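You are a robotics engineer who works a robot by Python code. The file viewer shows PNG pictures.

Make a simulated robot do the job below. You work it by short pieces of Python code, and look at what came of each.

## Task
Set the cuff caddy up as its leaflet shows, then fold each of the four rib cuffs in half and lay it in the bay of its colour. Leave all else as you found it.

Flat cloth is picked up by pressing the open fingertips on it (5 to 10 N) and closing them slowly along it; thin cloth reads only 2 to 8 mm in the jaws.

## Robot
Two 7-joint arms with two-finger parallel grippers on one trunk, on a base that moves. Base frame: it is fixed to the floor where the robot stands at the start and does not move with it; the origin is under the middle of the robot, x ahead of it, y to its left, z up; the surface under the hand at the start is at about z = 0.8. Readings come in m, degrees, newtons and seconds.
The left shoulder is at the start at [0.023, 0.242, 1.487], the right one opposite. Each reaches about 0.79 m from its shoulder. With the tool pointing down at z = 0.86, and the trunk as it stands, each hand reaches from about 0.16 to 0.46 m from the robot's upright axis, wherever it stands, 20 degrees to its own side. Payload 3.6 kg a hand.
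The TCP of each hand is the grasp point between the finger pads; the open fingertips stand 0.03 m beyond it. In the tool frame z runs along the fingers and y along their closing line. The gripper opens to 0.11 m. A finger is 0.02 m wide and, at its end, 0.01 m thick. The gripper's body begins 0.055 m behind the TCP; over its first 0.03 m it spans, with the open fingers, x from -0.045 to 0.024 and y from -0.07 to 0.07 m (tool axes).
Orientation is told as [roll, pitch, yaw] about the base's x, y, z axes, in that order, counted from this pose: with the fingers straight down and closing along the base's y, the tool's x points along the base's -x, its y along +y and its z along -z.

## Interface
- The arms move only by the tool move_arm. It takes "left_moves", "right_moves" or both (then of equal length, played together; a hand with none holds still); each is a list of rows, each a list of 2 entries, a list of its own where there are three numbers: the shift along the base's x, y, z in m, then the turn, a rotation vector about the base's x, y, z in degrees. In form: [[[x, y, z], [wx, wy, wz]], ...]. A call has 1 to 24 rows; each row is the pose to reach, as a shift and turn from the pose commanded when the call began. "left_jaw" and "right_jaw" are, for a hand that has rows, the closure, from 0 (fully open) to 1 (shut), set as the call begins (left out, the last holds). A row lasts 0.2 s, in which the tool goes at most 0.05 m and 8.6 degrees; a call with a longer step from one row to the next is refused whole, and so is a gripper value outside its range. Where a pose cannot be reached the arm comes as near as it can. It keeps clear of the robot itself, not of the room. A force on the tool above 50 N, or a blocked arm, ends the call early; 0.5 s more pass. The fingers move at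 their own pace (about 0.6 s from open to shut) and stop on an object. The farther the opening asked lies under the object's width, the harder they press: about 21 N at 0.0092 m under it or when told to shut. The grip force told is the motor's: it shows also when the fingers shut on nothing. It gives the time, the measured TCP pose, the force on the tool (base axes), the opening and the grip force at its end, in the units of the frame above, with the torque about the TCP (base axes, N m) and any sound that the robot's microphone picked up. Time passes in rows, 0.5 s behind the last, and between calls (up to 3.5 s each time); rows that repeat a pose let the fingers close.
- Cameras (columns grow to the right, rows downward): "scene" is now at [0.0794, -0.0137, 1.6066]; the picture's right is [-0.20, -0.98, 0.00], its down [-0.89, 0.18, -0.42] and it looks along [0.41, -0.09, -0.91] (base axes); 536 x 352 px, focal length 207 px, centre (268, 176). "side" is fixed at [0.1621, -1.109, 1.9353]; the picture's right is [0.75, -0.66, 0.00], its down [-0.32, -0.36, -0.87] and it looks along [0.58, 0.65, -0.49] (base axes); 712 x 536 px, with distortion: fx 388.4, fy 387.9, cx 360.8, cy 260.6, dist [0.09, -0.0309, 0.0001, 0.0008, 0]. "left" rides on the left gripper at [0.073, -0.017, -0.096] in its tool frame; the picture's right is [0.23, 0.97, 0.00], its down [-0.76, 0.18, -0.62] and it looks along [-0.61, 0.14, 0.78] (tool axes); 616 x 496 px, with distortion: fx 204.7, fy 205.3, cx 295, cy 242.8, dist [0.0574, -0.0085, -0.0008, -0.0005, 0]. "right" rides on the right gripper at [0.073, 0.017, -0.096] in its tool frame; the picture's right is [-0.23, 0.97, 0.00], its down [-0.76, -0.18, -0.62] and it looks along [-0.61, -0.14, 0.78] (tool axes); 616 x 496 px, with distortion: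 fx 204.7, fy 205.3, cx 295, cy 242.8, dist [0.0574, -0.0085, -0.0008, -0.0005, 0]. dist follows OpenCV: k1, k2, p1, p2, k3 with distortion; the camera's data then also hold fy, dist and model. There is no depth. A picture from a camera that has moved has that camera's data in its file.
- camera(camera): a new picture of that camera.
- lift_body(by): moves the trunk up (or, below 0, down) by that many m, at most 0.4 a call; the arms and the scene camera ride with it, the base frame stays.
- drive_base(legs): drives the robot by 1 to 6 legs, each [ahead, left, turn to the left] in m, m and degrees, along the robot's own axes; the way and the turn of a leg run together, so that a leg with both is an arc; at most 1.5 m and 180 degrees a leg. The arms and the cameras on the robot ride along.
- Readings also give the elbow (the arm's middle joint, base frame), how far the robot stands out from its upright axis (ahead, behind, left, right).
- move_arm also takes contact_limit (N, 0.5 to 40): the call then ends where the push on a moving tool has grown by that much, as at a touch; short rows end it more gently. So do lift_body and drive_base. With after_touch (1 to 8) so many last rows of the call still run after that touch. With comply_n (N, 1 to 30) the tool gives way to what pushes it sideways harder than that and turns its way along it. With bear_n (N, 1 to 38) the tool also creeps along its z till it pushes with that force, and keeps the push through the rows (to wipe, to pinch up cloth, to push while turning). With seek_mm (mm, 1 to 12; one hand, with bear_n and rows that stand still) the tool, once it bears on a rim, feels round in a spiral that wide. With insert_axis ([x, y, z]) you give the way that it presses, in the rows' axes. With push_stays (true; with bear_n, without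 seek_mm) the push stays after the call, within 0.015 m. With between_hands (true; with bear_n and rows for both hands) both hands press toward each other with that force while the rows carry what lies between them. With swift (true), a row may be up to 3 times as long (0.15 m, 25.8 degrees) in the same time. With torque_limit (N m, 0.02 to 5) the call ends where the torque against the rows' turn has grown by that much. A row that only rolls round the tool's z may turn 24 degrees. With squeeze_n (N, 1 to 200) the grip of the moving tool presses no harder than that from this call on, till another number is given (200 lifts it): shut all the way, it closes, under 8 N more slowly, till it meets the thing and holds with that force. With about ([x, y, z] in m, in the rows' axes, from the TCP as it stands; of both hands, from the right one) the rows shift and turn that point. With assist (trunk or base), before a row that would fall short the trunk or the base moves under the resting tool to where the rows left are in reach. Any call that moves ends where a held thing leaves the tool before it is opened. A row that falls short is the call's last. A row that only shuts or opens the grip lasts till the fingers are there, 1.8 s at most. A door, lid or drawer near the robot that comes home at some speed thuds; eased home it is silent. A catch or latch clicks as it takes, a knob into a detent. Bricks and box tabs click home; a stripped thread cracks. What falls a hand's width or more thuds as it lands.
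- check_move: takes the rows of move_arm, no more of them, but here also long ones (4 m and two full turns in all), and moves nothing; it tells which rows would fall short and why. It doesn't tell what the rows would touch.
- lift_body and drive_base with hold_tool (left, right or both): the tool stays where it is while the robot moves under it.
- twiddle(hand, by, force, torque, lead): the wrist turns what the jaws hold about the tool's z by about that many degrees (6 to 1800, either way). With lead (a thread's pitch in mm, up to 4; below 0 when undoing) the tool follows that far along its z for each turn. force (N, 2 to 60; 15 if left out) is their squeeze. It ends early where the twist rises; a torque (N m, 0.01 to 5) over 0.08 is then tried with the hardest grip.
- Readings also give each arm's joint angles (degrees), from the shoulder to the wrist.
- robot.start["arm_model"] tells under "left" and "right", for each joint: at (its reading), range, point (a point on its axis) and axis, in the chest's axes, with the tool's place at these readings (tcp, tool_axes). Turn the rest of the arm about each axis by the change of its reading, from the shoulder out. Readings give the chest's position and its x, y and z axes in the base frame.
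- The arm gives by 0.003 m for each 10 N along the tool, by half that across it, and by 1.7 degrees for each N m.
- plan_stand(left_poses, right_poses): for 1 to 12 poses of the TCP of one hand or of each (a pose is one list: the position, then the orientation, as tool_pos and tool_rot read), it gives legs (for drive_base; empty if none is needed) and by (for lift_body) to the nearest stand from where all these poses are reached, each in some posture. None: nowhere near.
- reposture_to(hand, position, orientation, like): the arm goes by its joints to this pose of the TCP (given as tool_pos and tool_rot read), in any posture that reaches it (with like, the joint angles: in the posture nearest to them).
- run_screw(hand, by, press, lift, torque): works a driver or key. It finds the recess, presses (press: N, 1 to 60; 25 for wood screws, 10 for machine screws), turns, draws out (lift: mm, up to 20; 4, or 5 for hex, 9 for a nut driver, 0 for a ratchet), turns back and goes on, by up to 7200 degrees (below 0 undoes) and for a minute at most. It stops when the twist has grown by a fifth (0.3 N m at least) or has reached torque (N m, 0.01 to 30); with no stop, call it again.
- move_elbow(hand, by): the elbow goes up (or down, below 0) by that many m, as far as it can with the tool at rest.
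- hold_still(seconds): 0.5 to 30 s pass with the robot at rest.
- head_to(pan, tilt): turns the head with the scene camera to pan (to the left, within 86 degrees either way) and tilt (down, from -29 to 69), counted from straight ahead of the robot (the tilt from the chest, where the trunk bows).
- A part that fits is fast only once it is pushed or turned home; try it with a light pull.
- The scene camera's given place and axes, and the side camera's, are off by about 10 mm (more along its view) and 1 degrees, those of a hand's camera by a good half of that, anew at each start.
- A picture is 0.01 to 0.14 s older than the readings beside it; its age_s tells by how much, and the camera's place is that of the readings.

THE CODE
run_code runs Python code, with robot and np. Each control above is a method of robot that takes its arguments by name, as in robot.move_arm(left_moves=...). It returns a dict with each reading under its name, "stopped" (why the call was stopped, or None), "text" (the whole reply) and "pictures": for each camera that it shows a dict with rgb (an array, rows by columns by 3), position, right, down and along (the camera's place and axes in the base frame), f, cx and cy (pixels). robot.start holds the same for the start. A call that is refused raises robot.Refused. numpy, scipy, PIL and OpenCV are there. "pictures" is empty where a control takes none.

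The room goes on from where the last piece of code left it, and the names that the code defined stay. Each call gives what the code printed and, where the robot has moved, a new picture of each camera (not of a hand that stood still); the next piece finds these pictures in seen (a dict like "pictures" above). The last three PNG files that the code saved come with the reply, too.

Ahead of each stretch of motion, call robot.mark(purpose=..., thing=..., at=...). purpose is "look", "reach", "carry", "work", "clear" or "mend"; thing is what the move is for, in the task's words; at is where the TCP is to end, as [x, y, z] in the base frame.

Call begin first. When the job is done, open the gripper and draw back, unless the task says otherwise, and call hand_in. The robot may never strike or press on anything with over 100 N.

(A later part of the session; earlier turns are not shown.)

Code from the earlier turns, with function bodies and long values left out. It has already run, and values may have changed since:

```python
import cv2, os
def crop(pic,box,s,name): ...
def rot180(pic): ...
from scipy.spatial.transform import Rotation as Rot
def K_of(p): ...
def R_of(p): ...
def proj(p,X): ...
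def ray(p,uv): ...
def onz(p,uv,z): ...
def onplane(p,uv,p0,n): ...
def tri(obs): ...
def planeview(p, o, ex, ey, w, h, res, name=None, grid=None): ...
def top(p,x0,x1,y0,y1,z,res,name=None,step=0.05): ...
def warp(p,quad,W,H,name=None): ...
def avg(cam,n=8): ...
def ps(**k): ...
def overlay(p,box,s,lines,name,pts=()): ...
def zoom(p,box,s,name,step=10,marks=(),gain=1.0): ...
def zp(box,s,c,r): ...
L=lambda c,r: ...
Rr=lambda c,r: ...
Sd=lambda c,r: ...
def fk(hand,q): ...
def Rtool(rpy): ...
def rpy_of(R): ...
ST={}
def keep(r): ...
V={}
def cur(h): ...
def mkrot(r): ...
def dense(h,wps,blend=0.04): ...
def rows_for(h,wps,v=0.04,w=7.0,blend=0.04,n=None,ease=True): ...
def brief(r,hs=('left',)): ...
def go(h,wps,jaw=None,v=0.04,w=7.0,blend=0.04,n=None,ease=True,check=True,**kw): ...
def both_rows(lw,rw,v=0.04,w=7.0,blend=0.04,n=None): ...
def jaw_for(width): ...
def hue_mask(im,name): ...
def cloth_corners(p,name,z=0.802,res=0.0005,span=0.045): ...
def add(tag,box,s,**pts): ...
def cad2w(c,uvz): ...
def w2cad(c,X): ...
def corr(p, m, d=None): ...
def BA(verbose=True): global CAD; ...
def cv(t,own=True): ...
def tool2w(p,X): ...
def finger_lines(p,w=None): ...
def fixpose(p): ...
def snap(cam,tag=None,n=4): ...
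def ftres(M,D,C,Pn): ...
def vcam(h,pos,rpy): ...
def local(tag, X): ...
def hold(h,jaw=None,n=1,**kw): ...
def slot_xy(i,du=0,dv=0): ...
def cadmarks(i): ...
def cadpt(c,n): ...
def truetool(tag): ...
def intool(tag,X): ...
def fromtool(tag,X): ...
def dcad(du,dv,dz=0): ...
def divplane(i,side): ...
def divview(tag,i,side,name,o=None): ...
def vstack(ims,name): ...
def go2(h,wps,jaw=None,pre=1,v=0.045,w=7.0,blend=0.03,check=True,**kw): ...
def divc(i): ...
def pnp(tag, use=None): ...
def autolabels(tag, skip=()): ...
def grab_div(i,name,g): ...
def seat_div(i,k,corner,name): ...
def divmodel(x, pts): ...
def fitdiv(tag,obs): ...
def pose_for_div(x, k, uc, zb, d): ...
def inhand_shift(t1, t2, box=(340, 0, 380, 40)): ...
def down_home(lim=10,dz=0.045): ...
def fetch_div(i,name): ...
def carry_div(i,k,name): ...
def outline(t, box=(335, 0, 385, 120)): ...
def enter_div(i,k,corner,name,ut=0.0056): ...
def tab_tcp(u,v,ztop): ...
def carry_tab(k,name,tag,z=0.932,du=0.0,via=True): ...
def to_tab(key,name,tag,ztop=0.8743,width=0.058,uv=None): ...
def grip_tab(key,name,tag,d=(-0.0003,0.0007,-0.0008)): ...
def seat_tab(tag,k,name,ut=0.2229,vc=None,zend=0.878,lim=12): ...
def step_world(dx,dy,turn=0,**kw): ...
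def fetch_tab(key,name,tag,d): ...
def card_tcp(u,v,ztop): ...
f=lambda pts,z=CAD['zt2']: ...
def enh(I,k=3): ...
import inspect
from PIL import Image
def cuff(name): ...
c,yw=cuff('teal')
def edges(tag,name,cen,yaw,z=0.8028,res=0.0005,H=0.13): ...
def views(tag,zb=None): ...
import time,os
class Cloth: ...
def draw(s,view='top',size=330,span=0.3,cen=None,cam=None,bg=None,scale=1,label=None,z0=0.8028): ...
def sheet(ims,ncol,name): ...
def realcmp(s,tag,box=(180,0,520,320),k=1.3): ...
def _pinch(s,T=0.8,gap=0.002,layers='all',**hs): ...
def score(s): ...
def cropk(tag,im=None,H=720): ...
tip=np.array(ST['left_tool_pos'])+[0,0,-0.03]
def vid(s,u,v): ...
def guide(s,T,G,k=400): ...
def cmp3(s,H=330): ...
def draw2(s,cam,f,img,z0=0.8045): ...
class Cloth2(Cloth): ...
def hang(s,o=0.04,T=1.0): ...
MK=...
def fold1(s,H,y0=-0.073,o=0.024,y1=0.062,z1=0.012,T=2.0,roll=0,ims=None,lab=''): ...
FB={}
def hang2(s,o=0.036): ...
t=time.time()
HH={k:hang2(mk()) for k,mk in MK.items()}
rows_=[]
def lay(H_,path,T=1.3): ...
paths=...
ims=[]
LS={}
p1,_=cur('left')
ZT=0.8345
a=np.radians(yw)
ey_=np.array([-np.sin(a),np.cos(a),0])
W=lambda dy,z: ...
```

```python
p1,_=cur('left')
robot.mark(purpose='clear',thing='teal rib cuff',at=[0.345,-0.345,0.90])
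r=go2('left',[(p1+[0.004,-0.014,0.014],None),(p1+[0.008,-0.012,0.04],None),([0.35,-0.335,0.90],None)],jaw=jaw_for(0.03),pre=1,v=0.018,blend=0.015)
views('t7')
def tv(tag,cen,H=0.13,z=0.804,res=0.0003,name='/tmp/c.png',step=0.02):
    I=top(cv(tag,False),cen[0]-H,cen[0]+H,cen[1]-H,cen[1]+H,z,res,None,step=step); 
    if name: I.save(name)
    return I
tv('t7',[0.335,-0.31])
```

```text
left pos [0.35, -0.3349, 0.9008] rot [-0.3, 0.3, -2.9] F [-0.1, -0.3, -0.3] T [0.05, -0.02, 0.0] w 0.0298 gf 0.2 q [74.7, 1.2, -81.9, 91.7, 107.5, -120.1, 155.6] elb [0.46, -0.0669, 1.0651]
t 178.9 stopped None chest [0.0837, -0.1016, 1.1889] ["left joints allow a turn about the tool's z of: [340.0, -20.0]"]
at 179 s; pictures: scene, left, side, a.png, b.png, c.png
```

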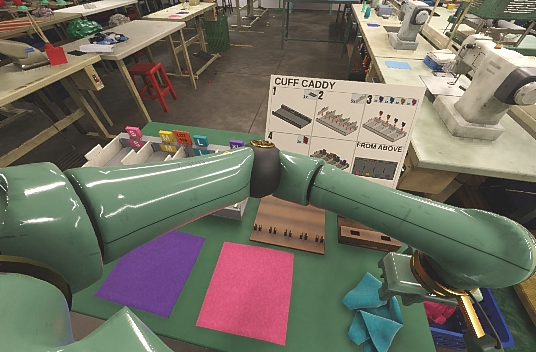

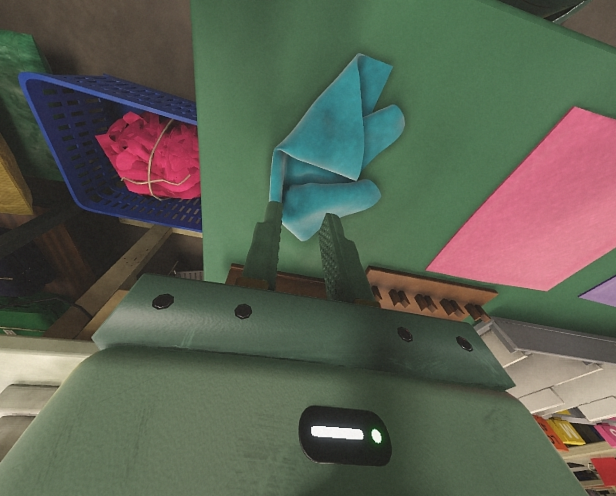

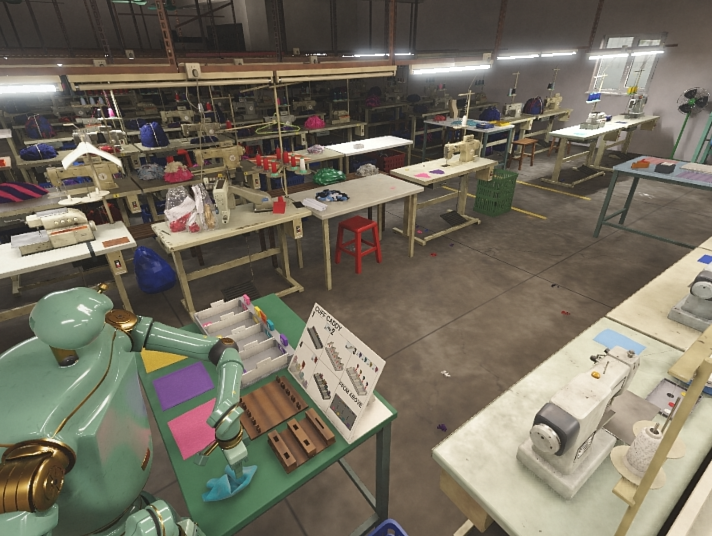

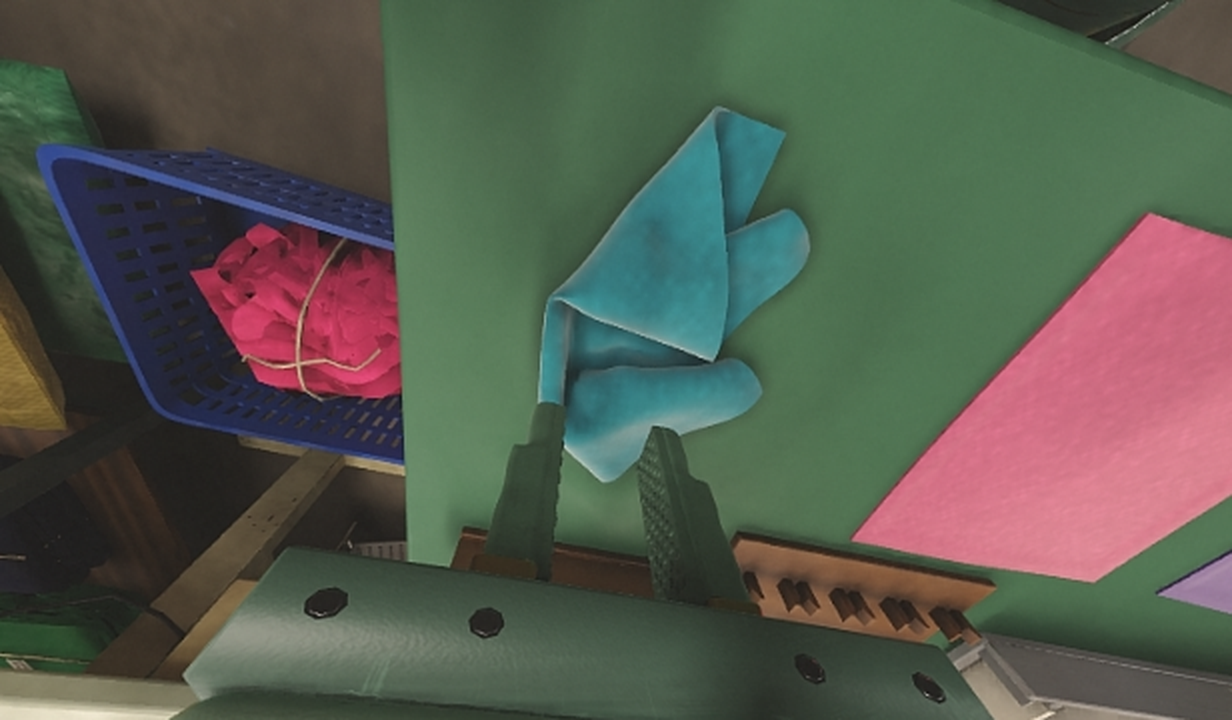

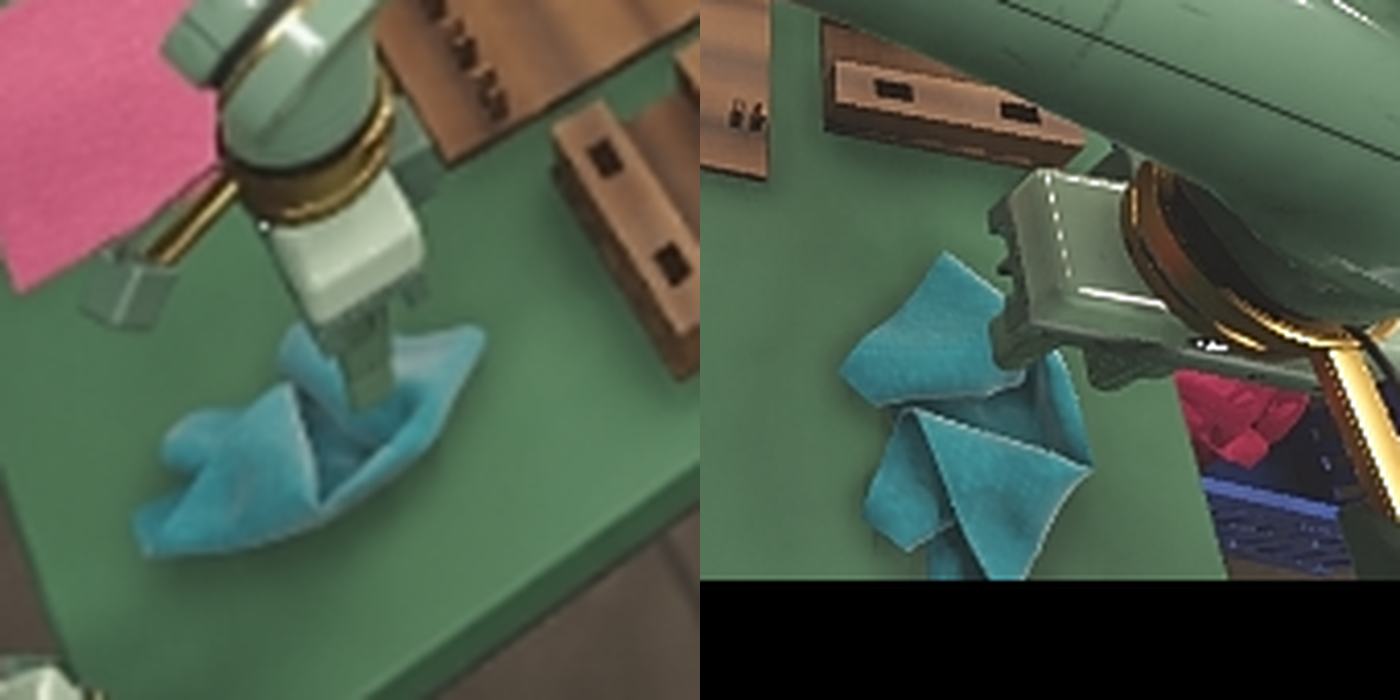

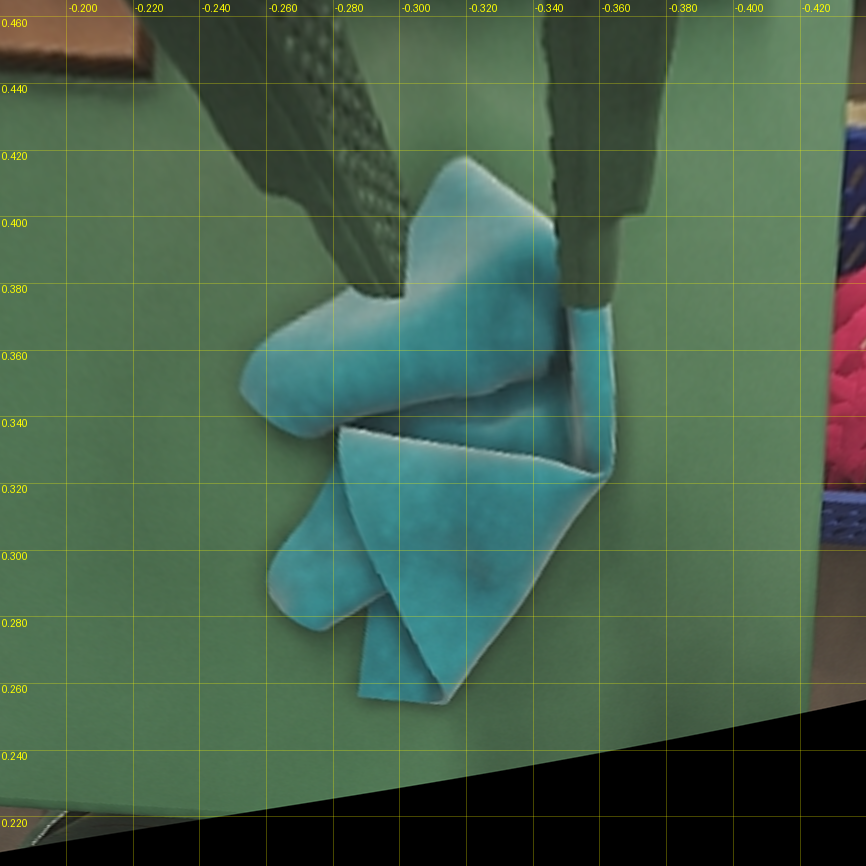

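```python
def crops(tag,cen,half=0.11,H=640,name='/tmp/a.png',tags=None):
    ims=[]
    for tg in (tags or (tag,tag+'s',tag+'d')):
        p=cv(tg,False); C=np.array(cen)+half*np.array([[1,1,0],[1,-1,0],[-1,1,0],[-1,-1,0]])*[1,0.75,1]; u=proj(p,C); lo,hi=u.min(0),u.max(0); m=(lo+hi)/2; w=(hi-lo).max()/2
        b=(int(m[0]-w),int(m[1]-w),int(m[0]+w),int(m[1]+w)); k=H/(2*w); M=np.array([[k,0,-b[0]*k],[0,k,-b[1]*k]])
        im=cv2.warpAffine(V[tg]['rgb'].astype(np.uint8),M,(H,H),flags=cv2.INTER_CUBIC); im=np.clip((im/255.)**0.9*290,0,255).astype(np.uint8); st=10 if w<90 else 20
        for x in range(b[0]-b[0]%st+st,b[2],st): cv2.putText(im,str(x),(int((x-b[0])*k)-10,12),cv2.FONT_HERSHEY_SIMPLEX,0.35,(255,255,0),1); cv2.line(im,(int((x-b[0])*k),14),(int((x-b[0])*k),22),(255,255,0))
        for y in range(b[1]-b[1]%st+st,b[3],st): cv2.putText(im,str(y),(0,int((y-b[1])*k)+4),cv2.FONT_HERSHEY_SIMPLEX,0.35,(255,255,0),1); cv2.line(im,(24,int((y-b[1])*k)),(32,int((y-b[1])*k)),(255,255,0))
        ims.append(im); print(tg,b,round(k,3))
    sheet(ims,len(ims),name)
snap('scene','t7s',n=12); snap('side','t7d',n=12); snap('left','t7',n=8)
crops('t7',[0.335,-0.31,0.81],half=0.095)
crops('t7',[0.335,-0.31,0.81],half=0.095,tags=('t6','t6s','t6d'),name='/tmp/b.png')
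```

```text
t7 (226, -12, 500, 260) 2.342
t7s (316, 259, 438, 382) 5.215
t7d (188, 442, 271, 525) 7.688
t6 (253, -3, 575, 318) 1.989
t6s (316, 259, 438, 382) 5.215
t6d (188, 442, 271, 525) 7.688
at 179 s; pictures: a.png, b.png
```

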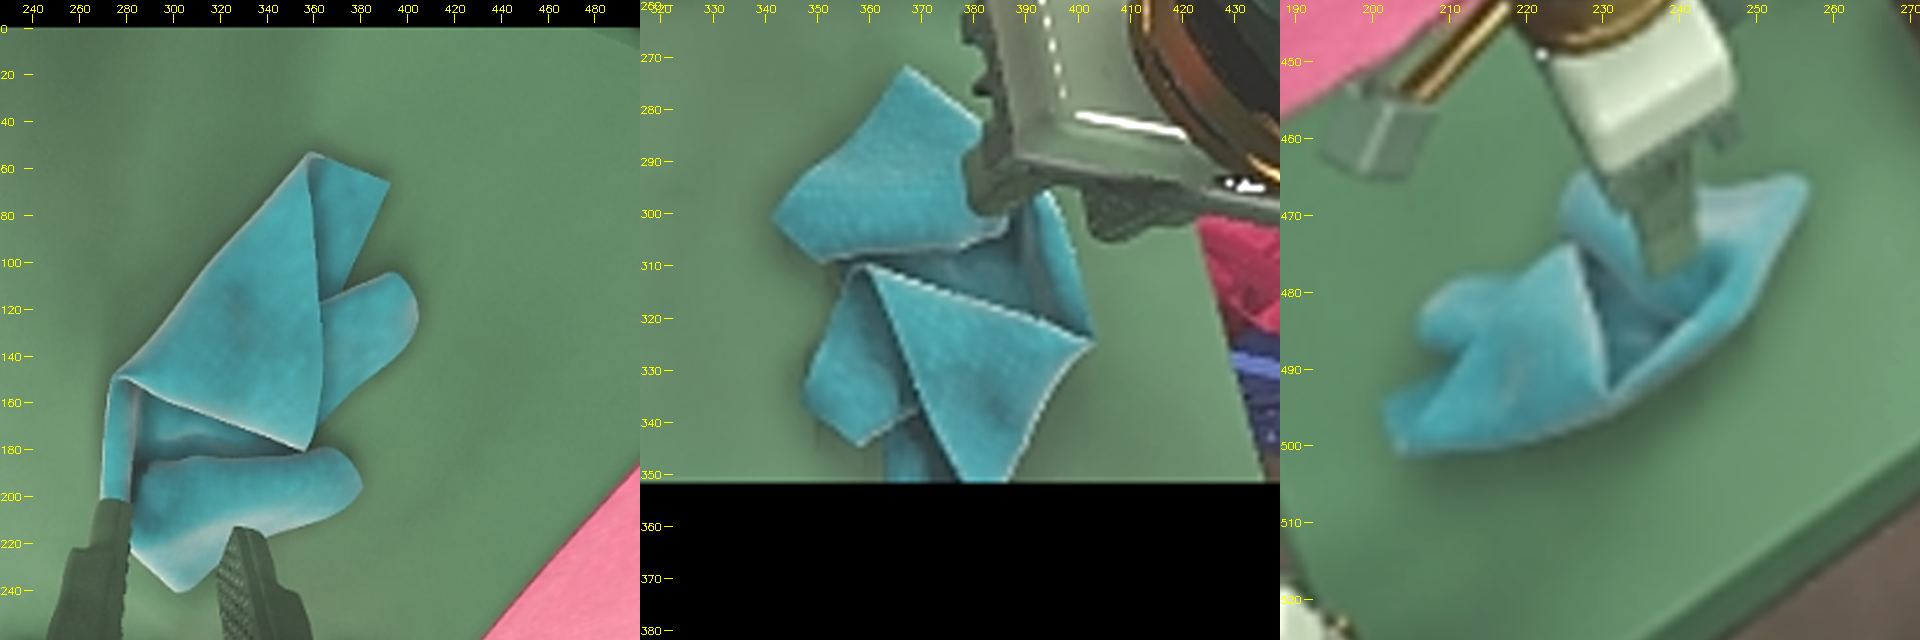

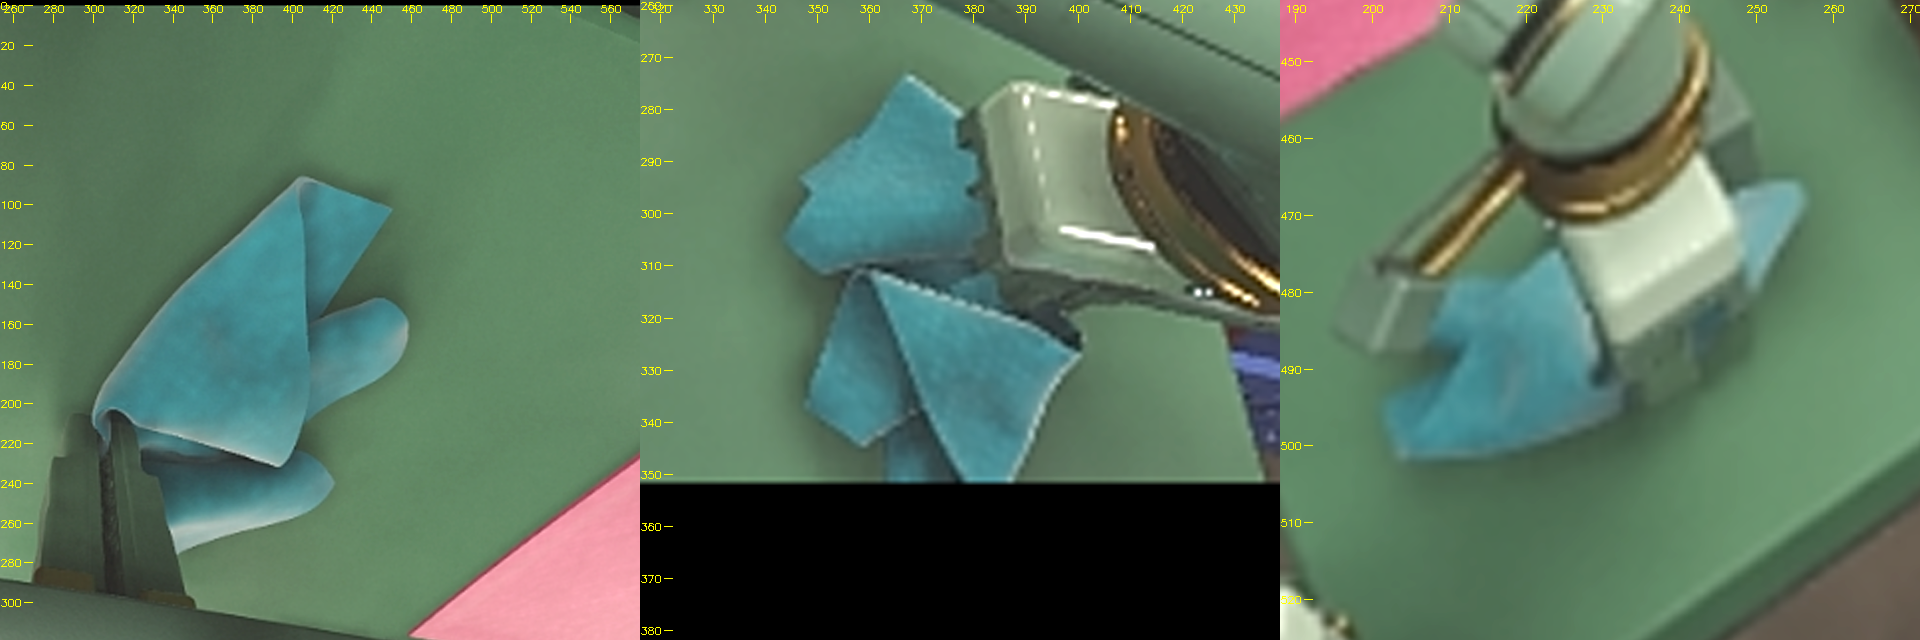

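```python
CL,CS,CD=cv('t7',False),cv('t7s',False),cv('t7d',False); TP={}
for nm,ob in {'near crease end':[(CL,(356.5,180)),(CS,(359.5,309.5)),(CD,(225.5,473.5))],'hinge':[(CL,(277,148)),(CS,(403,325)),(CD,(230.5,494))],'far lobe tip':[(CL,(381,195)),(CS,(341.5,300.5)),(CD,(227,464.5))],'far lobe near':[(CL,(366,179)),(CS,(351,309)),(CD,(224.5,470))],'far fold tip':[(CL,(303,240)),(CS,(367,271.5)),(CD,(256,466))],'NL lobe':[(CL,(393,104)),(CS,(358,344)),(CD,(207,485))],'NL lobe2':[(CL,(404,124)),(CS,(347.5,336)),(CD,(208,480))],'near tip':[(CL,(359,53)),(CD,(203.5,501))],'NR':[(CL,(392,66)),(CD,(201,495))]}.items():
    X,e=tri([(a,np.array(b,float)) for a,b in ob]); TP[nm]=X; print(nm,np.round(X,4),[v.tolist() for v in e])
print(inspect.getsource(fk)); print(ST['stands out'],ST['chest position'],ST['chest axes'],ST['robot x, y, heading'])
for h in ('left','right'):
    m=robot.start['arm_model'][h]; print(h,m); print(ST[h+'_joint angles'],ST[h+'_tool_pos'],ST[h+'_tool_rot'],ST[h+'_elbow'])
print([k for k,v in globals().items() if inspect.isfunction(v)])
```

```text
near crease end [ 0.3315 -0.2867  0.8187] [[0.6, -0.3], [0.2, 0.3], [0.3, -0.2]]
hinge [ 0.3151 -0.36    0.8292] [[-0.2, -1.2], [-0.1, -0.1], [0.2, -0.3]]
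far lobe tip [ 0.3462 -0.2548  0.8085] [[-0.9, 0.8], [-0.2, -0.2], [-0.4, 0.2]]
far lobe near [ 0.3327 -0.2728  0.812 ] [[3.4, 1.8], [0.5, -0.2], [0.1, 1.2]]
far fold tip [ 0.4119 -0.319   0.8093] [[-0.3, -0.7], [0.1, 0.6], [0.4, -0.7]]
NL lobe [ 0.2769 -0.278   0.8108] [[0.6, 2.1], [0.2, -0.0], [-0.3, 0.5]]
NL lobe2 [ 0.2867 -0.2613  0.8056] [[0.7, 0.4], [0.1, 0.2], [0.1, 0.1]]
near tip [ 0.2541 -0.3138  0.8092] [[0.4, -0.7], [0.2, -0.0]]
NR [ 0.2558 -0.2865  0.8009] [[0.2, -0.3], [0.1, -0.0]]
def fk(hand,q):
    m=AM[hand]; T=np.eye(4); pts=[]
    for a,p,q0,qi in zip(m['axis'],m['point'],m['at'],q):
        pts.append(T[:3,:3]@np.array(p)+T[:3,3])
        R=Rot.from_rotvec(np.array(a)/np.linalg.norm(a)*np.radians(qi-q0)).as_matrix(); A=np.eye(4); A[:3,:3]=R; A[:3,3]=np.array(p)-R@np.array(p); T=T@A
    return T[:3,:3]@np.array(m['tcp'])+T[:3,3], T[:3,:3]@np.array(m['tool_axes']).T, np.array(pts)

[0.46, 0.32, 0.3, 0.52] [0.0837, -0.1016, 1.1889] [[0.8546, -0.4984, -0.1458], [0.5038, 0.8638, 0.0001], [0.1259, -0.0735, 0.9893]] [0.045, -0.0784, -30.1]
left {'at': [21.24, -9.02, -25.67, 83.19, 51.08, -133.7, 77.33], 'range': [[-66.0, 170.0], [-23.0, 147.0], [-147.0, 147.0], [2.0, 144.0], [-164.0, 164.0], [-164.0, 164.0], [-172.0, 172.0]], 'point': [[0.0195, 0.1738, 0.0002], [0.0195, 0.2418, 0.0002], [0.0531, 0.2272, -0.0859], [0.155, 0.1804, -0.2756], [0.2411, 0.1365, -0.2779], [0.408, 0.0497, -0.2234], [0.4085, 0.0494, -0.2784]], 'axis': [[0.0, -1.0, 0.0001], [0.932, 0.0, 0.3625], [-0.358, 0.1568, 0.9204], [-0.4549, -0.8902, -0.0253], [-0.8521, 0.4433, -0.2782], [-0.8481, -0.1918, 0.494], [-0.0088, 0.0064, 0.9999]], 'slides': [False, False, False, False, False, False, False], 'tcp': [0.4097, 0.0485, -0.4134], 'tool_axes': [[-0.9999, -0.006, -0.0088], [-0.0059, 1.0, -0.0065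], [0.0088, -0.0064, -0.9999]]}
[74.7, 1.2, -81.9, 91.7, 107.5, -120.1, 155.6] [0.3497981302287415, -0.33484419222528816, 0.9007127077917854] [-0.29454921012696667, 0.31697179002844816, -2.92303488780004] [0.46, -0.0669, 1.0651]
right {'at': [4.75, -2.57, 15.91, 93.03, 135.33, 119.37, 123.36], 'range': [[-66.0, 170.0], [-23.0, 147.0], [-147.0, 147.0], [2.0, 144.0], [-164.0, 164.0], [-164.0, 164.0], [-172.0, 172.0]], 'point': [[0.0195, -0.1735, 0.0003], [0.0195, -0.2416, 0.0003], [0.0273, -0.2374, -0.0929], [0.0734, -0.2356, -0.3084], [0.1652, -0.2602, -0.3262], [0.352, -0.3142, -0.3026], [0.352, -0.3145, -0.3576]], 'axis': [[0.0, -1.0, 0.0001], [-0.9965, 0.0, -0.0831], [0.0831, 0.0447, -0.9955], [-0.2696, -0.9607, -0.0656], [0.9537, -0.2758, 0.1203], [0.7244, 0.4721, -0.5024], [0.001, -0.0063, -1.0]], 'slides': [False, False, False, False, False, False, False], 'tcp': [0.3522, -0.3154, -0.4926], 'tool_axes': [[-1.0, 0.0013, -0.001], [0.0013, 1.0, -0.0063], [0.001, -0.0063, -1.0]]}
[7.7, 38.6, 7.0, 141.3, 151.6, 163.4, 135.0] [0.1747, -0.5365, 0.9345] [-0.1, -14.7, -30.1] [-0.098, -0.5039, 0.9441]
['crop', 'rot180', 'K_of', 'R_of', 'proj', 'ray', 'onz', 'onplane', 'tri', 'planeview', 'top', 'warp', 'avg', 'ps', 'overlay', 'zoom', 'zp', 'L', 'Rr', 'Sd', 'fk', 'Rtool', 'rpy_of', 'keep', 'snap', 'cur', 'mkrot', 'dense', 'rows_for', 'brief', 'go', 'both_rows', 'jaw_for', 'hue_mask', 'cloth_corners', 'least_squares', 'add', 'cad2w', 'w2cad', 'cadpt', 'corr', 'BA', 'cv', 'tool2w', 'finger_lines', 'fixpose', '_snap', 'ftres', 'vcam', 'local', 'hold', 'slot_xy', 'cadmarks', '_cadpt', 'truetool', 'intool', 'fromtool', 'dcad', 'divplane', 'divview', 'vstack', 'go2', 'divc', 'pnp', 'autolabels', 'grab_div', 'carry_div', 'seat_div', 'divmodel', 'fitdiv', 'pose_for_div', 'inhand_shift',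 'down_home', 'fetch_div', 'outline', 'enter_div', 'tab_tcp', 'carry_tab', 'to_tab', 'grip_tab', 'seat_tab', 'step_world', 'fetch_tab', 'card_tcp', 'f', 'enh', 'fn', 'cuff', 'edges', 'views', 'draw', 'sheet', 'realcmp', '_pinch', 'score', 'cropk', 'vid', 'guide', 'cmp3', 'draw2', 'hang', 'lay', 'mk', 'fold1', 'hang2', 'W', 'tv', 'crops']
at 179 s; pictures: none, as the robot has not moved
```

```python
def tocur(pos,R,stand):
    """pose wanted in the world with the robot at stand -> the same pose relative to the robot where it stands now"""
    b=np.array(ST['robot x, y, heading']); Q=Rot.from_euler('z',b[2]-stand[2],degrees=True)
    return Q.apply(np.array(pos)-[stand[0],stand[1],0])+[b[0],b[1],0],Q*R
def handR(yaw,lean=0,roll=0,ax=-3.7):
    """yaw of the hand; lean>0: fingers lean along the cuff's +x; roll>0: fingers lean to +y"""
    a=np.radians(ax); ex=np.array([np.cos(a),np.sin(a),0]); ey=np.array([-np.sin(a),np.cos(a),0])
    return Rot.from_rotvec(np.radians(roll)*ex)*Rot.from_rotvec(-np.radians(lean)*ey)*Rot.from_euler('z',yaw,degrees=True)
def longrows(h,poses,via=None):
    p,r=cur(h); rows=[]
    for P,Rw in poses: rows.append([(np.array(P)-p).tolist(),(Rw*r.inv()).as_rotvec(degrees=True).tolist()])
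    return rows
def tryE(cen,z,d,stand=None,lf=0,ln=0,far='left'):
    e=np.array([np.cos(np.radians(-3.7)),np.sin(np.radians(-3.7)),0]); C=np.array([cen[0],cen[1],z]); stand=stand or ST['robot x, y, heading']
    out={}
    for h,sg,le in (('left',1,lf),('right',-1,ln)):
        Rw=handR(-183.7 if sg>0 else -3.7,le); tipo=Rw.apply([0,0,0.03])-[0,0,0.03]
        P,Rc=tocur(C+sg*d*e+tipo,Rw,stand); P1,R1=tocur(C+sg*(d+0.06)*e*(1 if sg<0 else 0.7)+[0,sg*0.12,0.08],handR(-93.7 if sg>0 else -3.7,le),stand)
        P2,R2=tocur(C+sg*d*e+tipo+[0,sg*0.08,0.05],handR(-160 if sg>0 else -3.7,le),stand)
        rows=longrows(h,[(P1,R1),(P2,R2),(P,Rc)])
        if sg>0 and rows[2][1][2]>90:
            v=np.array(rows[2][1]); rows[2][1]=(v-360*v/np.linalg.norm(v)).tolist()
        out[h+'_moves']=rows
    return robot.check_move(**out)['text']
for d in (0.045,0.055,0.065,0.075): print('teal',d,tryE([0.335,-0.31],0.834,d))
for st in ([0.05,0.19,-15],[0.05,0.22,-20],[0.05,0.27,-25]):
    for lf,ln in ((0,0),(10,12),(18,22)): print('bay1',st,lf,tryE([0.631,0.193],0.85,0.062,st,lf,ln))
```

```text
teal 0.045 left hand would fall short: row 3 (row 3: the arm would meet the other arm; short by 0.02 m and 5.0 degrees; another posture of the arm reaches the last pose; with assist the robot looks for a place from which the rows are in reach)
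right hand would fall short: row 3 (row 3: the arm would meet the other arm; short by 0.01 m and 0.0 degrees; the last pose is in reach with the trunk moved by -0.1 m; with assist the robot looks for a place from which the rows are in reach)
teal 0.055 every row is in reach
teal 0.065 every row is in reach
teal 0.075 every row is in reach
bay1 [0.05, 0.19, -15] 0 right hand would fall short: row 3 (row 3: joint 2, 7 at its end (1 is at the shoulder); short by 0.047 m and 0.0 degrees; the last pose is in reach with the trunk moved by -0.15 m; with assist the robot looks for a place from which the rows are in reach)
bay1 [0.05, 0.19, -15] 10 right hand would fall short: row 3 (row 3: the arm would meet the robot's body; short by 0.062 m and 0.0 degrees; the last pose is in reach with the trunk moved by -0.15 m; with assist the robot looks for a place from which the rows are in reach)
bay1 [0.05, 0.19, -15] 18 right hand would fall short: row 3 (row 3: the arm would meet the robot's body; short by 0.073 m and 0.0 degrees; the last pose is in reach with the trunk moved by -0.2 m; with assist the robot looks for a place from which the rows are in reach)
bay1 [0.05, 0.22, -20] 0 right hand would fall short: row 3 (row 3: joint 2, 5 at its end (1 is at the shoulder); short by 0.062 m and 0.0 degrees; the last pose is in reach with the trunk moved by -0.15 m; with assist the robot looks for a place from which the rows are in reach)
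bay1 [0.05, 0.22, -20] 10 right hand would fall short: row 3 (row 3: the arm would meet the robot's body; short by 0.062 m and 0.0 degrees; the last pose is in reach with the trunk moved by -0.15 m; with assist the robot looks for a place from which the rows are in reach)
bay1 [0.05, 0.22, -20] 18 right hand would fall short: row 3 (row 3: the arm would meet the robot's body; short by 0.06 m and 0.0 degrees; the last pose is in reach with the trunk moved by -0.25 m; with assist the robot looks for a place from which the rows are in reach)
bay1 [0.05, 0.27, -25] 0 right hand would fall short: row 3 (row 3: joint 2, 5 at its end (1 is at the shoulder); short by 0.074 m and 0.0 degrees; the last pose is in reach with the trunk moved by -0.15 m; with assist the robot looks for a place from which the rows are in reach)
bay1 [0.05, 0.27, -25] 10 right hand would fall short: row 3 (row 3: joint 2, 7 at its end (1 is at the shoulder); short by 0.022 m and 0.0 degrees; the last pose is in reach with the trunk moved by -0.15 m; with assist the robot looks for a place from which the rows are in reach)
bay1 [0.05, 0.27, -25] 18 right hand would fall short: row 3 (row 3: the arm would meet the robot's body; short by 0.042 m and 0.0 degrees; the last pose is in reach with the trunk moved by -0.2 m; with assist the robot looks for a place from which the rows are in reach)
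at 179 s; pictures: scene, side
```

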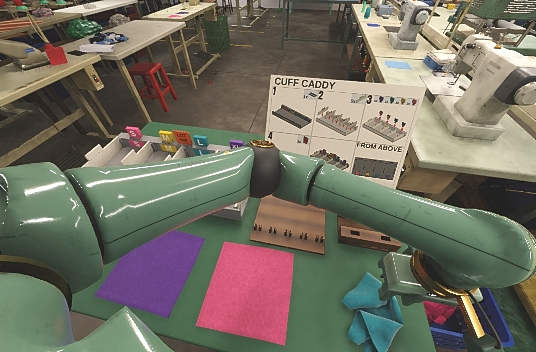

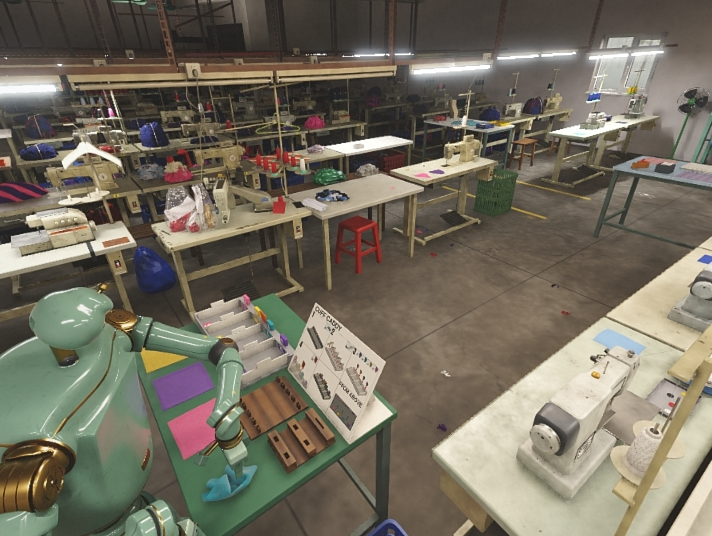

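```python
import re
def short(t):
    if 'every row is in reach' in t: return 'OK'
    out=[]
    for l in t.split('\n'):
        m=re.search(r'(left|right) hand would fall short: rows? ([\d, to]+)\(.*?: (.*?); short by ([\d.]+) m and ([\d.]+)',l)
        if m: out.append('%s r%s %s %s/%s'%(m[1][0],m[2].strip(),m[3].replace('the arm would meet ','').replace(' at its end (1 is at the shoulder)','')[:22],m[4],m[5]))
        else: out.append(l[:60])
    return ' | '.join(out)
t=time.time()
for hd in (-15,-7,0,8):
    for by in (0.19,0.25,0.31):
        for lf,ln in ((0,0),(15,15)):
            print(hd,by,lf,short(tryE([0.631,0.193],0.85,0.062,[0.05,by,hd],lf,ln)))
print(time.time()-t)
e=np.array([np.cos(np.radians(-3.7)),np.sin(np.radians(-3.7)),0]); C=np.array([0.631,0.193,0.85])
r=robot.plan_stand(left_poses=[list(C+0.062*e)+[0,0,176.3]],right_poses=[list(C-0.062*e)+[0,0,-3.7]]); print(r['text'])
```

```text
-15 0.19 0 r r3 joint 2, 7 0.047/0.0
-15 0.19 15 r r3 the robot's body 0.062/0.0
-15 0.25 0 l r3 the arm is stretched 0.004/1.0
-15 0.25 15 OK
-15 0.31 0 l r3 the arm is stretched 0.058/15.0
-15 0.31 15 OK
-7 0.19 0 l r2, 3 joint 2, 7 0.012/62.0
-7 0.19 15 l r2, 3 joint 2, 7 0.013/61.0 | r r3 the robot's body 0.016/0.0
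-7 0.25 0 l r2, 3 joint 2, 7 0.012/69.0
-7 0.25 15 l r2, 3 joint 2, 7 0.014/71.0
-7 0.31 0 l r1, 2, 3 the arm is stretched 0.026/9.0
-7 0.31 15 l r2, 3 joint 2, 7 0.016/79.0
0 0.19 0 l r1, 2, 3 the arm is stretched 0.021/7.0
0 0.19 15 l r2, 3 joint 2, 7 0.013/65.0
0 0.25 0 l r1, 2, 3 the arm is stretched 0.04/16.0
0 0.25 15 l r2, 3 the arm is stretched 0.043/216.0
0 0.31 0 l r1, 2, 3 the arm is stretched 0.063/26.0
0 0.31 15 l r1, 2, 3 the arm is stretched 0.005/2.0
8 0.19 0 l r1, 2, 3 the arm is stretched 0.064/27.0 | r r1, 2 joint 5, 6, 7 0.013/1.0
8 0.19 15 l r2, 3 the arm is stretched 0.056/284.0
8 0.25 0 l r1, 2, 3 joint 2 0.076/35.0
8 0.25 15 l r1, 2, 3 joint 2 0.024/11.0
8 0.31 0 l r1, 2, 3 joint 2 0.096/45.0
8 0.31 15 l r1, 2, 3 joint 2 0.057/26.0
24.185111045837402
legs: [[0.075, 1.05, 0.0], [0.0, 0.0, -60.0]]
by: -0.1
at 179 s; pictures: scene, side
```

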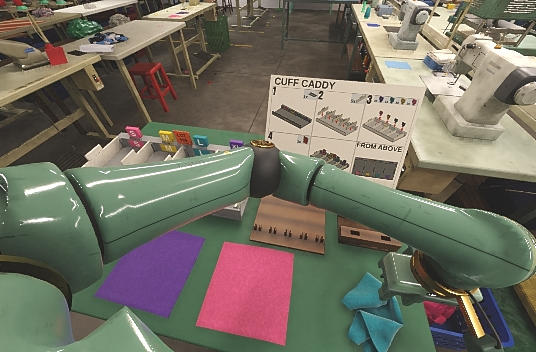

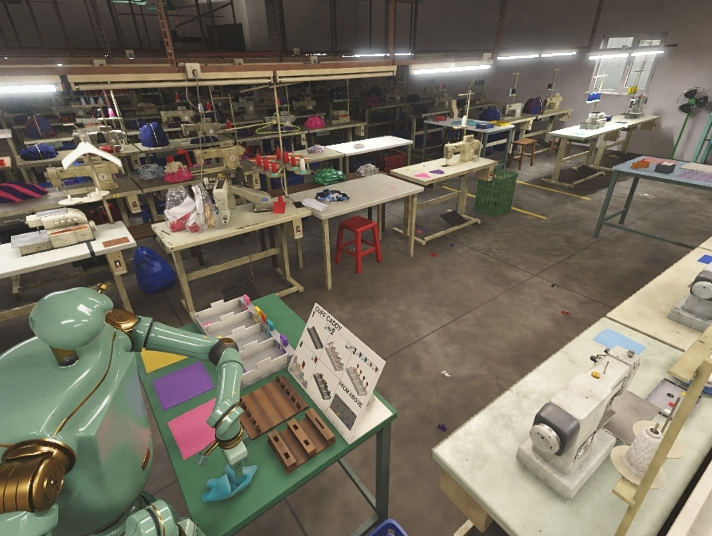

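```python
MK['D']=lambda:Cloth(lb=0.0085,th=0.002,mu=1.0,mus=0.8,shear=0.5)
def bay(s,c=(0,0)):
    s.boxes=[(np.array([c[0],c[1]+sg*0.0655,0.023]),np.eye(3),np.array([0.11,0.005,0.023])) for sg in (-1,1)]+[(np.array([c[0],c[1]+sg*0.0655,0.056]),np.eye(3),np.array([0.03,0.005,0.01])) for sg in (-1,1)]+[(np.array([c[0]+sg*0.11,c[1],0.02]),np.eye(3),np.array([0.005,0.065,0.02])) for sg in (-1,1)]
def shift(s,d):
    s.X+=d; s.hands={k:(P+d,R,o) for k,(P,R,o) in s.hands.items()}
def D_(ims,s,v,l=None,cen=(0,0,0.03)): ims.append(draw(s,v,cen=cen,span=0.25,size=220,label=l))
t=time.time(); ims=[]; EH={}
for k in 'DAB':
    for d in (0.056,):
        s=MK[k](); s.pinch(T=0.5,gap=0.003,L=([d,0],0,0.036),R=([-d,0],0,0.036))
        s.move(1.2,L=[([d,0,0.16],)],R=[([-d,0,0.16],)]); s.run(0.5); D_(ims,s,'x',k,cen=(0,0,0.1)); D_(ims,s,'y',k,cen=(0,0,0.1)); EH[k]=s.copy()
        bay(s,(0,-0.036)); p=[(0,0.085),(-0.062,0.026),(-0.07,0.018)]
        s.move(1.5,L=[([d,y,z],) for y,z in p],R=[([-d,y,z],) for y,z in p]); D_(ims,s,'x',cen=(0,-0.036,0.03)); D_(ims,s,'top',cen=(0,-0.036,0))
        s.release('L','R',o=0.02); s.away('L','R',T=0.4); s.run(0.3); D_(ims,s,'x',cen=(0,-0.036,0.03)); D_(ims,s,'top',score(s),cen=(0,-0.036,0))
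print(time.time()-t)
def folded(s):
    r=0.0018; v=s.uv[:,1]; hl=np.pi*r/2; s.X[:,1]=np.abs(v)-0.045; s.X[:,2]=np.where(v<-1e-6,s.th*1.6,np.where(v<1e-6,s.th*1.05,s.th/2))
    if hasattr(s,'th0'):
        s.X[:,2]=s.th/2+0.008*(0.5-0.5*np.tanh(v/0.006)); s.X[:,1]=np.sqrt(v*v+0.003**2)-0.045
    s.drag=20; s.run(0.5); s.drag=1.5; return s
FC={}
for k in 'DAB':
    s=folded(MK[k]()); s.pinch(T=0.5,gap=0.003,L=([-0.068,0],-90,0.03)); P=s.hands['L'][0]
    s.move(1.5,L=[([-0.05,0,0.08],),([0.03,0,0.18],),([0.07,0,0.24],)]); s.run(0.6); D_(ims,s,'x',k,cen=(0.07,0,0.16)); D_(ims,s,'y',cen=(0.07,0,0.16)); FC[k]=s.copy()
    bay(s,(0,0)); s.move(2.0,L=[([0.08,0,0.17],),([-0.03,0,0.05],),([-0.065,0,0.008],)]); D_(ims,s,'y'); D_(ims,s,'top')
    s.release('L',o=0.02); s.away('L',T=0.4); s.run(0.3); D_(ims,s,'y'); D_(ims,s,'top',score(s))
sheet(ims,6,'/tmp/a.png'); print(time.time()-t)
```

```text
23.077789783477783
50.63995838165283
at 179 s; pictures: a.png
```

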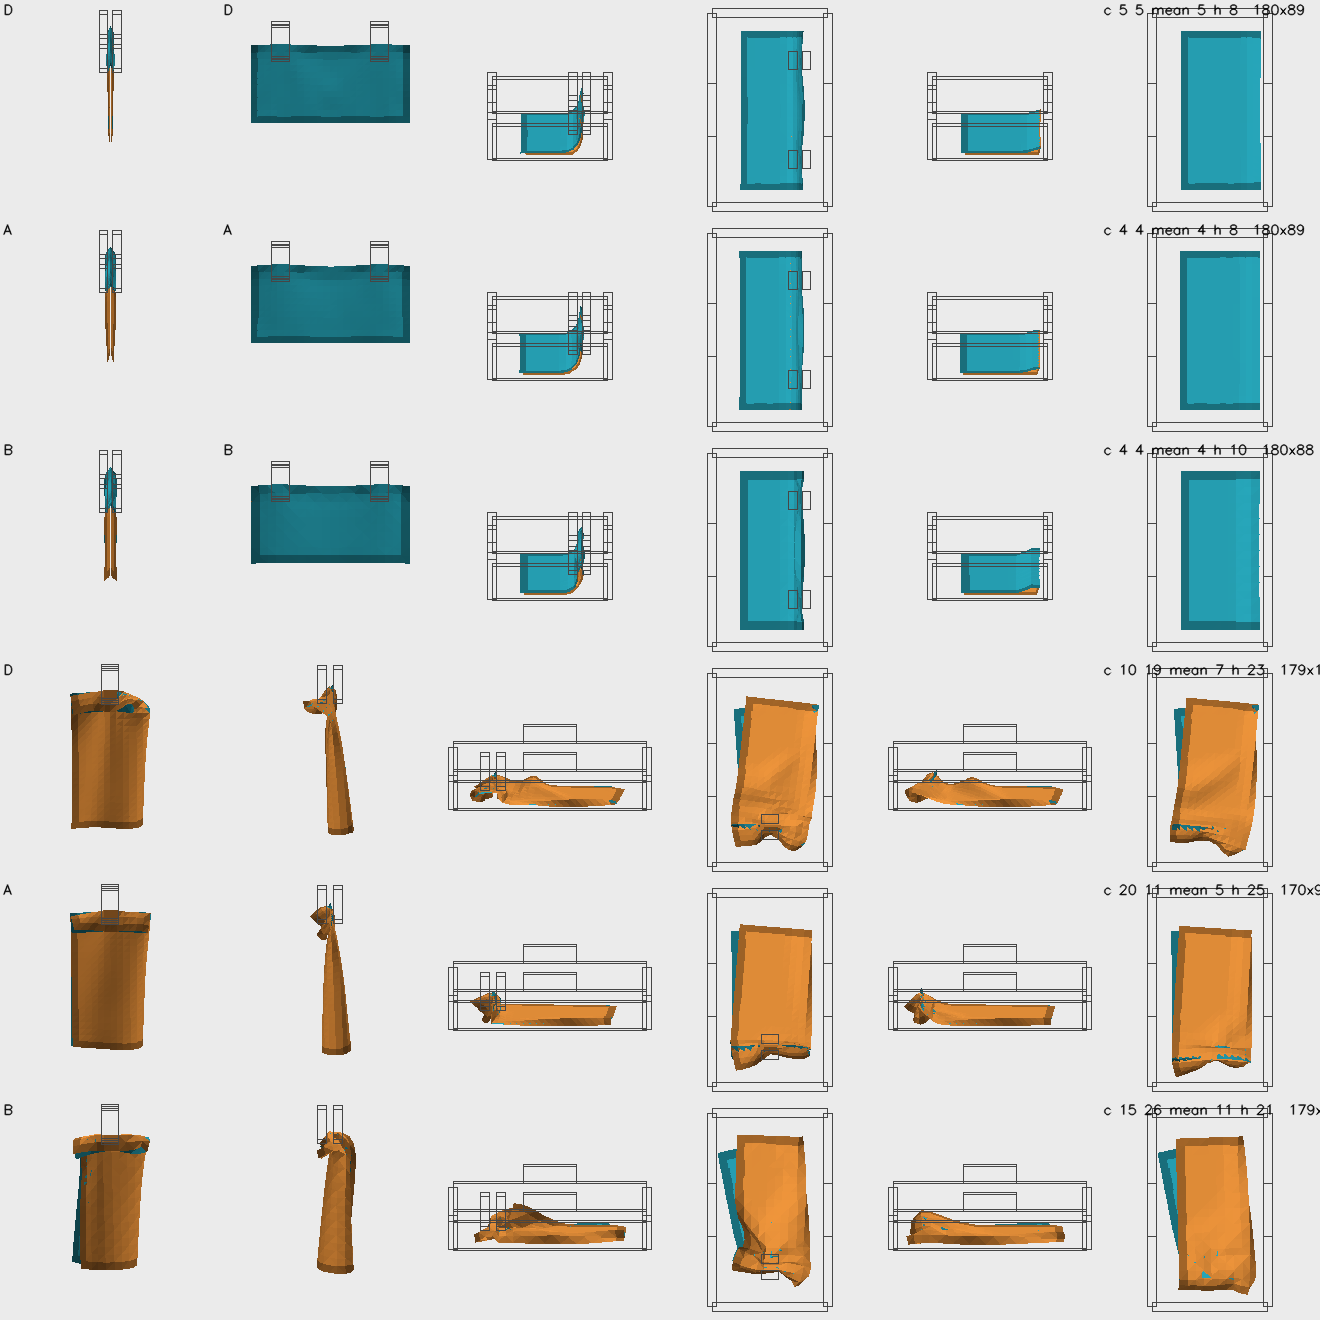

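```python
def rv_unwrap(rv,prev):
    n=np.linalg.norm(rv)
    if n<1e-6: return rv
    alt=rv-360*rv/n
    return alt if np.linalg.norm(alt-prev)<np.linalg.norm(rv-prev) else rv
def dense2(h,wps,blend=0.03,start=None):
    """wps: (pos, Rotation|rpy|None); rotation vectors kept continuous"""
    p0_,r0_=start or cur(h); Z=[np.zeros(6)]; rl=r0_
    for w in wps:
        if len(w)>1 and w[1] is not None: rl=w[1] if isinstance(w[1],Rot) else mkrot(w[1])
        Z.append(np.r_[np.array(w[0],float)-p0_,rv_unwrap((rl*r0_.inv()).as_rotvec(degrees=True),Z[-1][3:])])
    return np.array(Z)
def plan2(lw,rw,v=0.04,w=7.5,blend=0.03,n=None,ease=True,start=None):
    """both hands, waypoint by waypoint in step"""
    hs=[h for h,a in (('left',lw),('right',rw)) if a]; Z=np.hstack([dense2(h,a,start=start and start[h]) for h,a in (('left',lw),('right',rw)) if a])
    ln=lambda d:max(max(np.linalg.norm(d[6*k:6*k+3]),np.linalg.norm(d[6*k+3:6*k+6])*v/w) for k in range(len(hs)))+1e-9
    pts=[Z[0]]
    for i in range(1,len(Z)):
        if i<len(Z)-1 and blend>0:
            a=Z[i]+(Z[i-1]-Z[i])*min(0.5,blend/ln(Z[i]-Z[i-1])); b=Z[i]+(Z[i+1]-Z[i])*min(0.5,blend/ln(Z[i+1]-Z[i]))
            pts+=list(np.linspace(pts[-1],a,20)[1:]); pts+=[(1-t)**2*a+2*t*(1-t)*Z[i]+t*t*b for t in np.linspace(0,1,20)[1:]]
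        else: pts+=list(np.linspace(pts[-1],Z[i],20)[1:])
    pts=np.array(pts); cl=np.r_[0,np.cumsum([ln(d)/v for d in np.diff(pts,axis=0)])]
    if n is None: n=int(np.ceil(cl[-1]))+(1 if ease and cl[-1]>1.5 else 0)
    st=np.ones(max(n,1))
    if ease and n>=3: st[0]=0.55; st[-1]=0.45
    ss=np.cumsum(st)/st.sum()*cl[-1]; out=np.array([np.interp(ss,cl,pts[:,k]) for k in range(pts.shape[1])]).T
    return {h+'_moves':[[np.round(o[6*k:6*k+3],5).tolist(),np.round(o[6*k+3:6*k+6],3).tolist()] for o in out] for k,h in enumerate(hs)}
def gob(lw,rw,jaw=None,pre=0,post=0,dry=False,v=0.04,w=7.5,blend=0.03,n=None,**kw):
    a=plan2(lw,rw,v,w,blend,n); a={k:[[[0,0,0],[0,0,0]]]*pre+r+[r[-1]]*post for k,r in a.items()}
    nrow=len(next(iter(a.values()))); assert nrow<=24,nrow
    t=robot.check_move(**a)['text']
    if dry: print(nrow,t); return a
    if 'every row is in reach' not in t: raise Exception(t)
    if jaw is not None:
        for k in list(a): a[k.replace('moves','jaw')]=jaw
    r=keep(robot.move_arm(**a,**kw)); brief(r,tuple(k[:-6] for k in a if k.endswith('moves'))); return r
def holdb(jaw=None,n=1,**kw):
    a={h+'_moves':[[[0,0,0],[0,0,0]]]*n for h in ('left','right')}
    if jaw is not None: a.update(left_jaw=jaw,right_jaw=jaw)
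    r=keep(robot.move_arm(**a,**kw)); brief(r,('left','right')); return r
print(robot.start['stands out'])
LW=[([0.385,-0.31,0.915],[0,0,-93]),([0.405,-0.315,0.885],[0,0,-182])]
RW=[([0.20,-0.46,0.925],[0,-7,-17]),([0.259,-0.305,0.885],[0,0,-3.7])]
a=gob(LW,RW,dry=True,w=8.2)
# and on: down to the cloth, then up
pl,rl=cur('left'); pr,rr=cur('right')
def lr(h,wps): return [[z[:3].tolist(),z[3:].tolist()] for z in dense2(h,wps)[1:]]
for ztop in (0.96,1.0,1.04):
    print(ztop,robot.check_move(left_moves=lr('left',LW+[([0.405,-0.315,0.833],None),([0.42,-0.33,ztop],None)]),right_moves=lr('right',RW+[([0.259,-0.305,0.833],None),([0.265,-0.32,ztop],None)]))['text'])
```

```text
[0.46, 0.28, 0.3, 0.38]
23 every row is in reach
0.96 right hand would fall short: row 4 (row 4: joint 5, 6 at its end (1 is at the shoulder); short by 0.047 m and 0.0 degrees; another posture of the arm reaches the last pose; with assist the robot looks for a place from which the rows are in reach)
1.0 right hand would fall short: row 4 (row 4: joint 5, 6 at its end (1 is at the shoulder); short by 0.086 m and 0.0 degrees; the last pose is in reach with the trunk moved by -0.05 m; with assist the robot looks for a place from which the rows are in reach)
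1.04 right hand would fall short: row 4 (row 4: joint 5, 6 at its end (1 is at the shoulder); short by 0.126 m and 0.0 degrees; the last pose is in reach with the trunk moved by -0.05 m; with assist the robot looks for a place from which the rows are in reach)
at 179 s; pictures: scene, side
```

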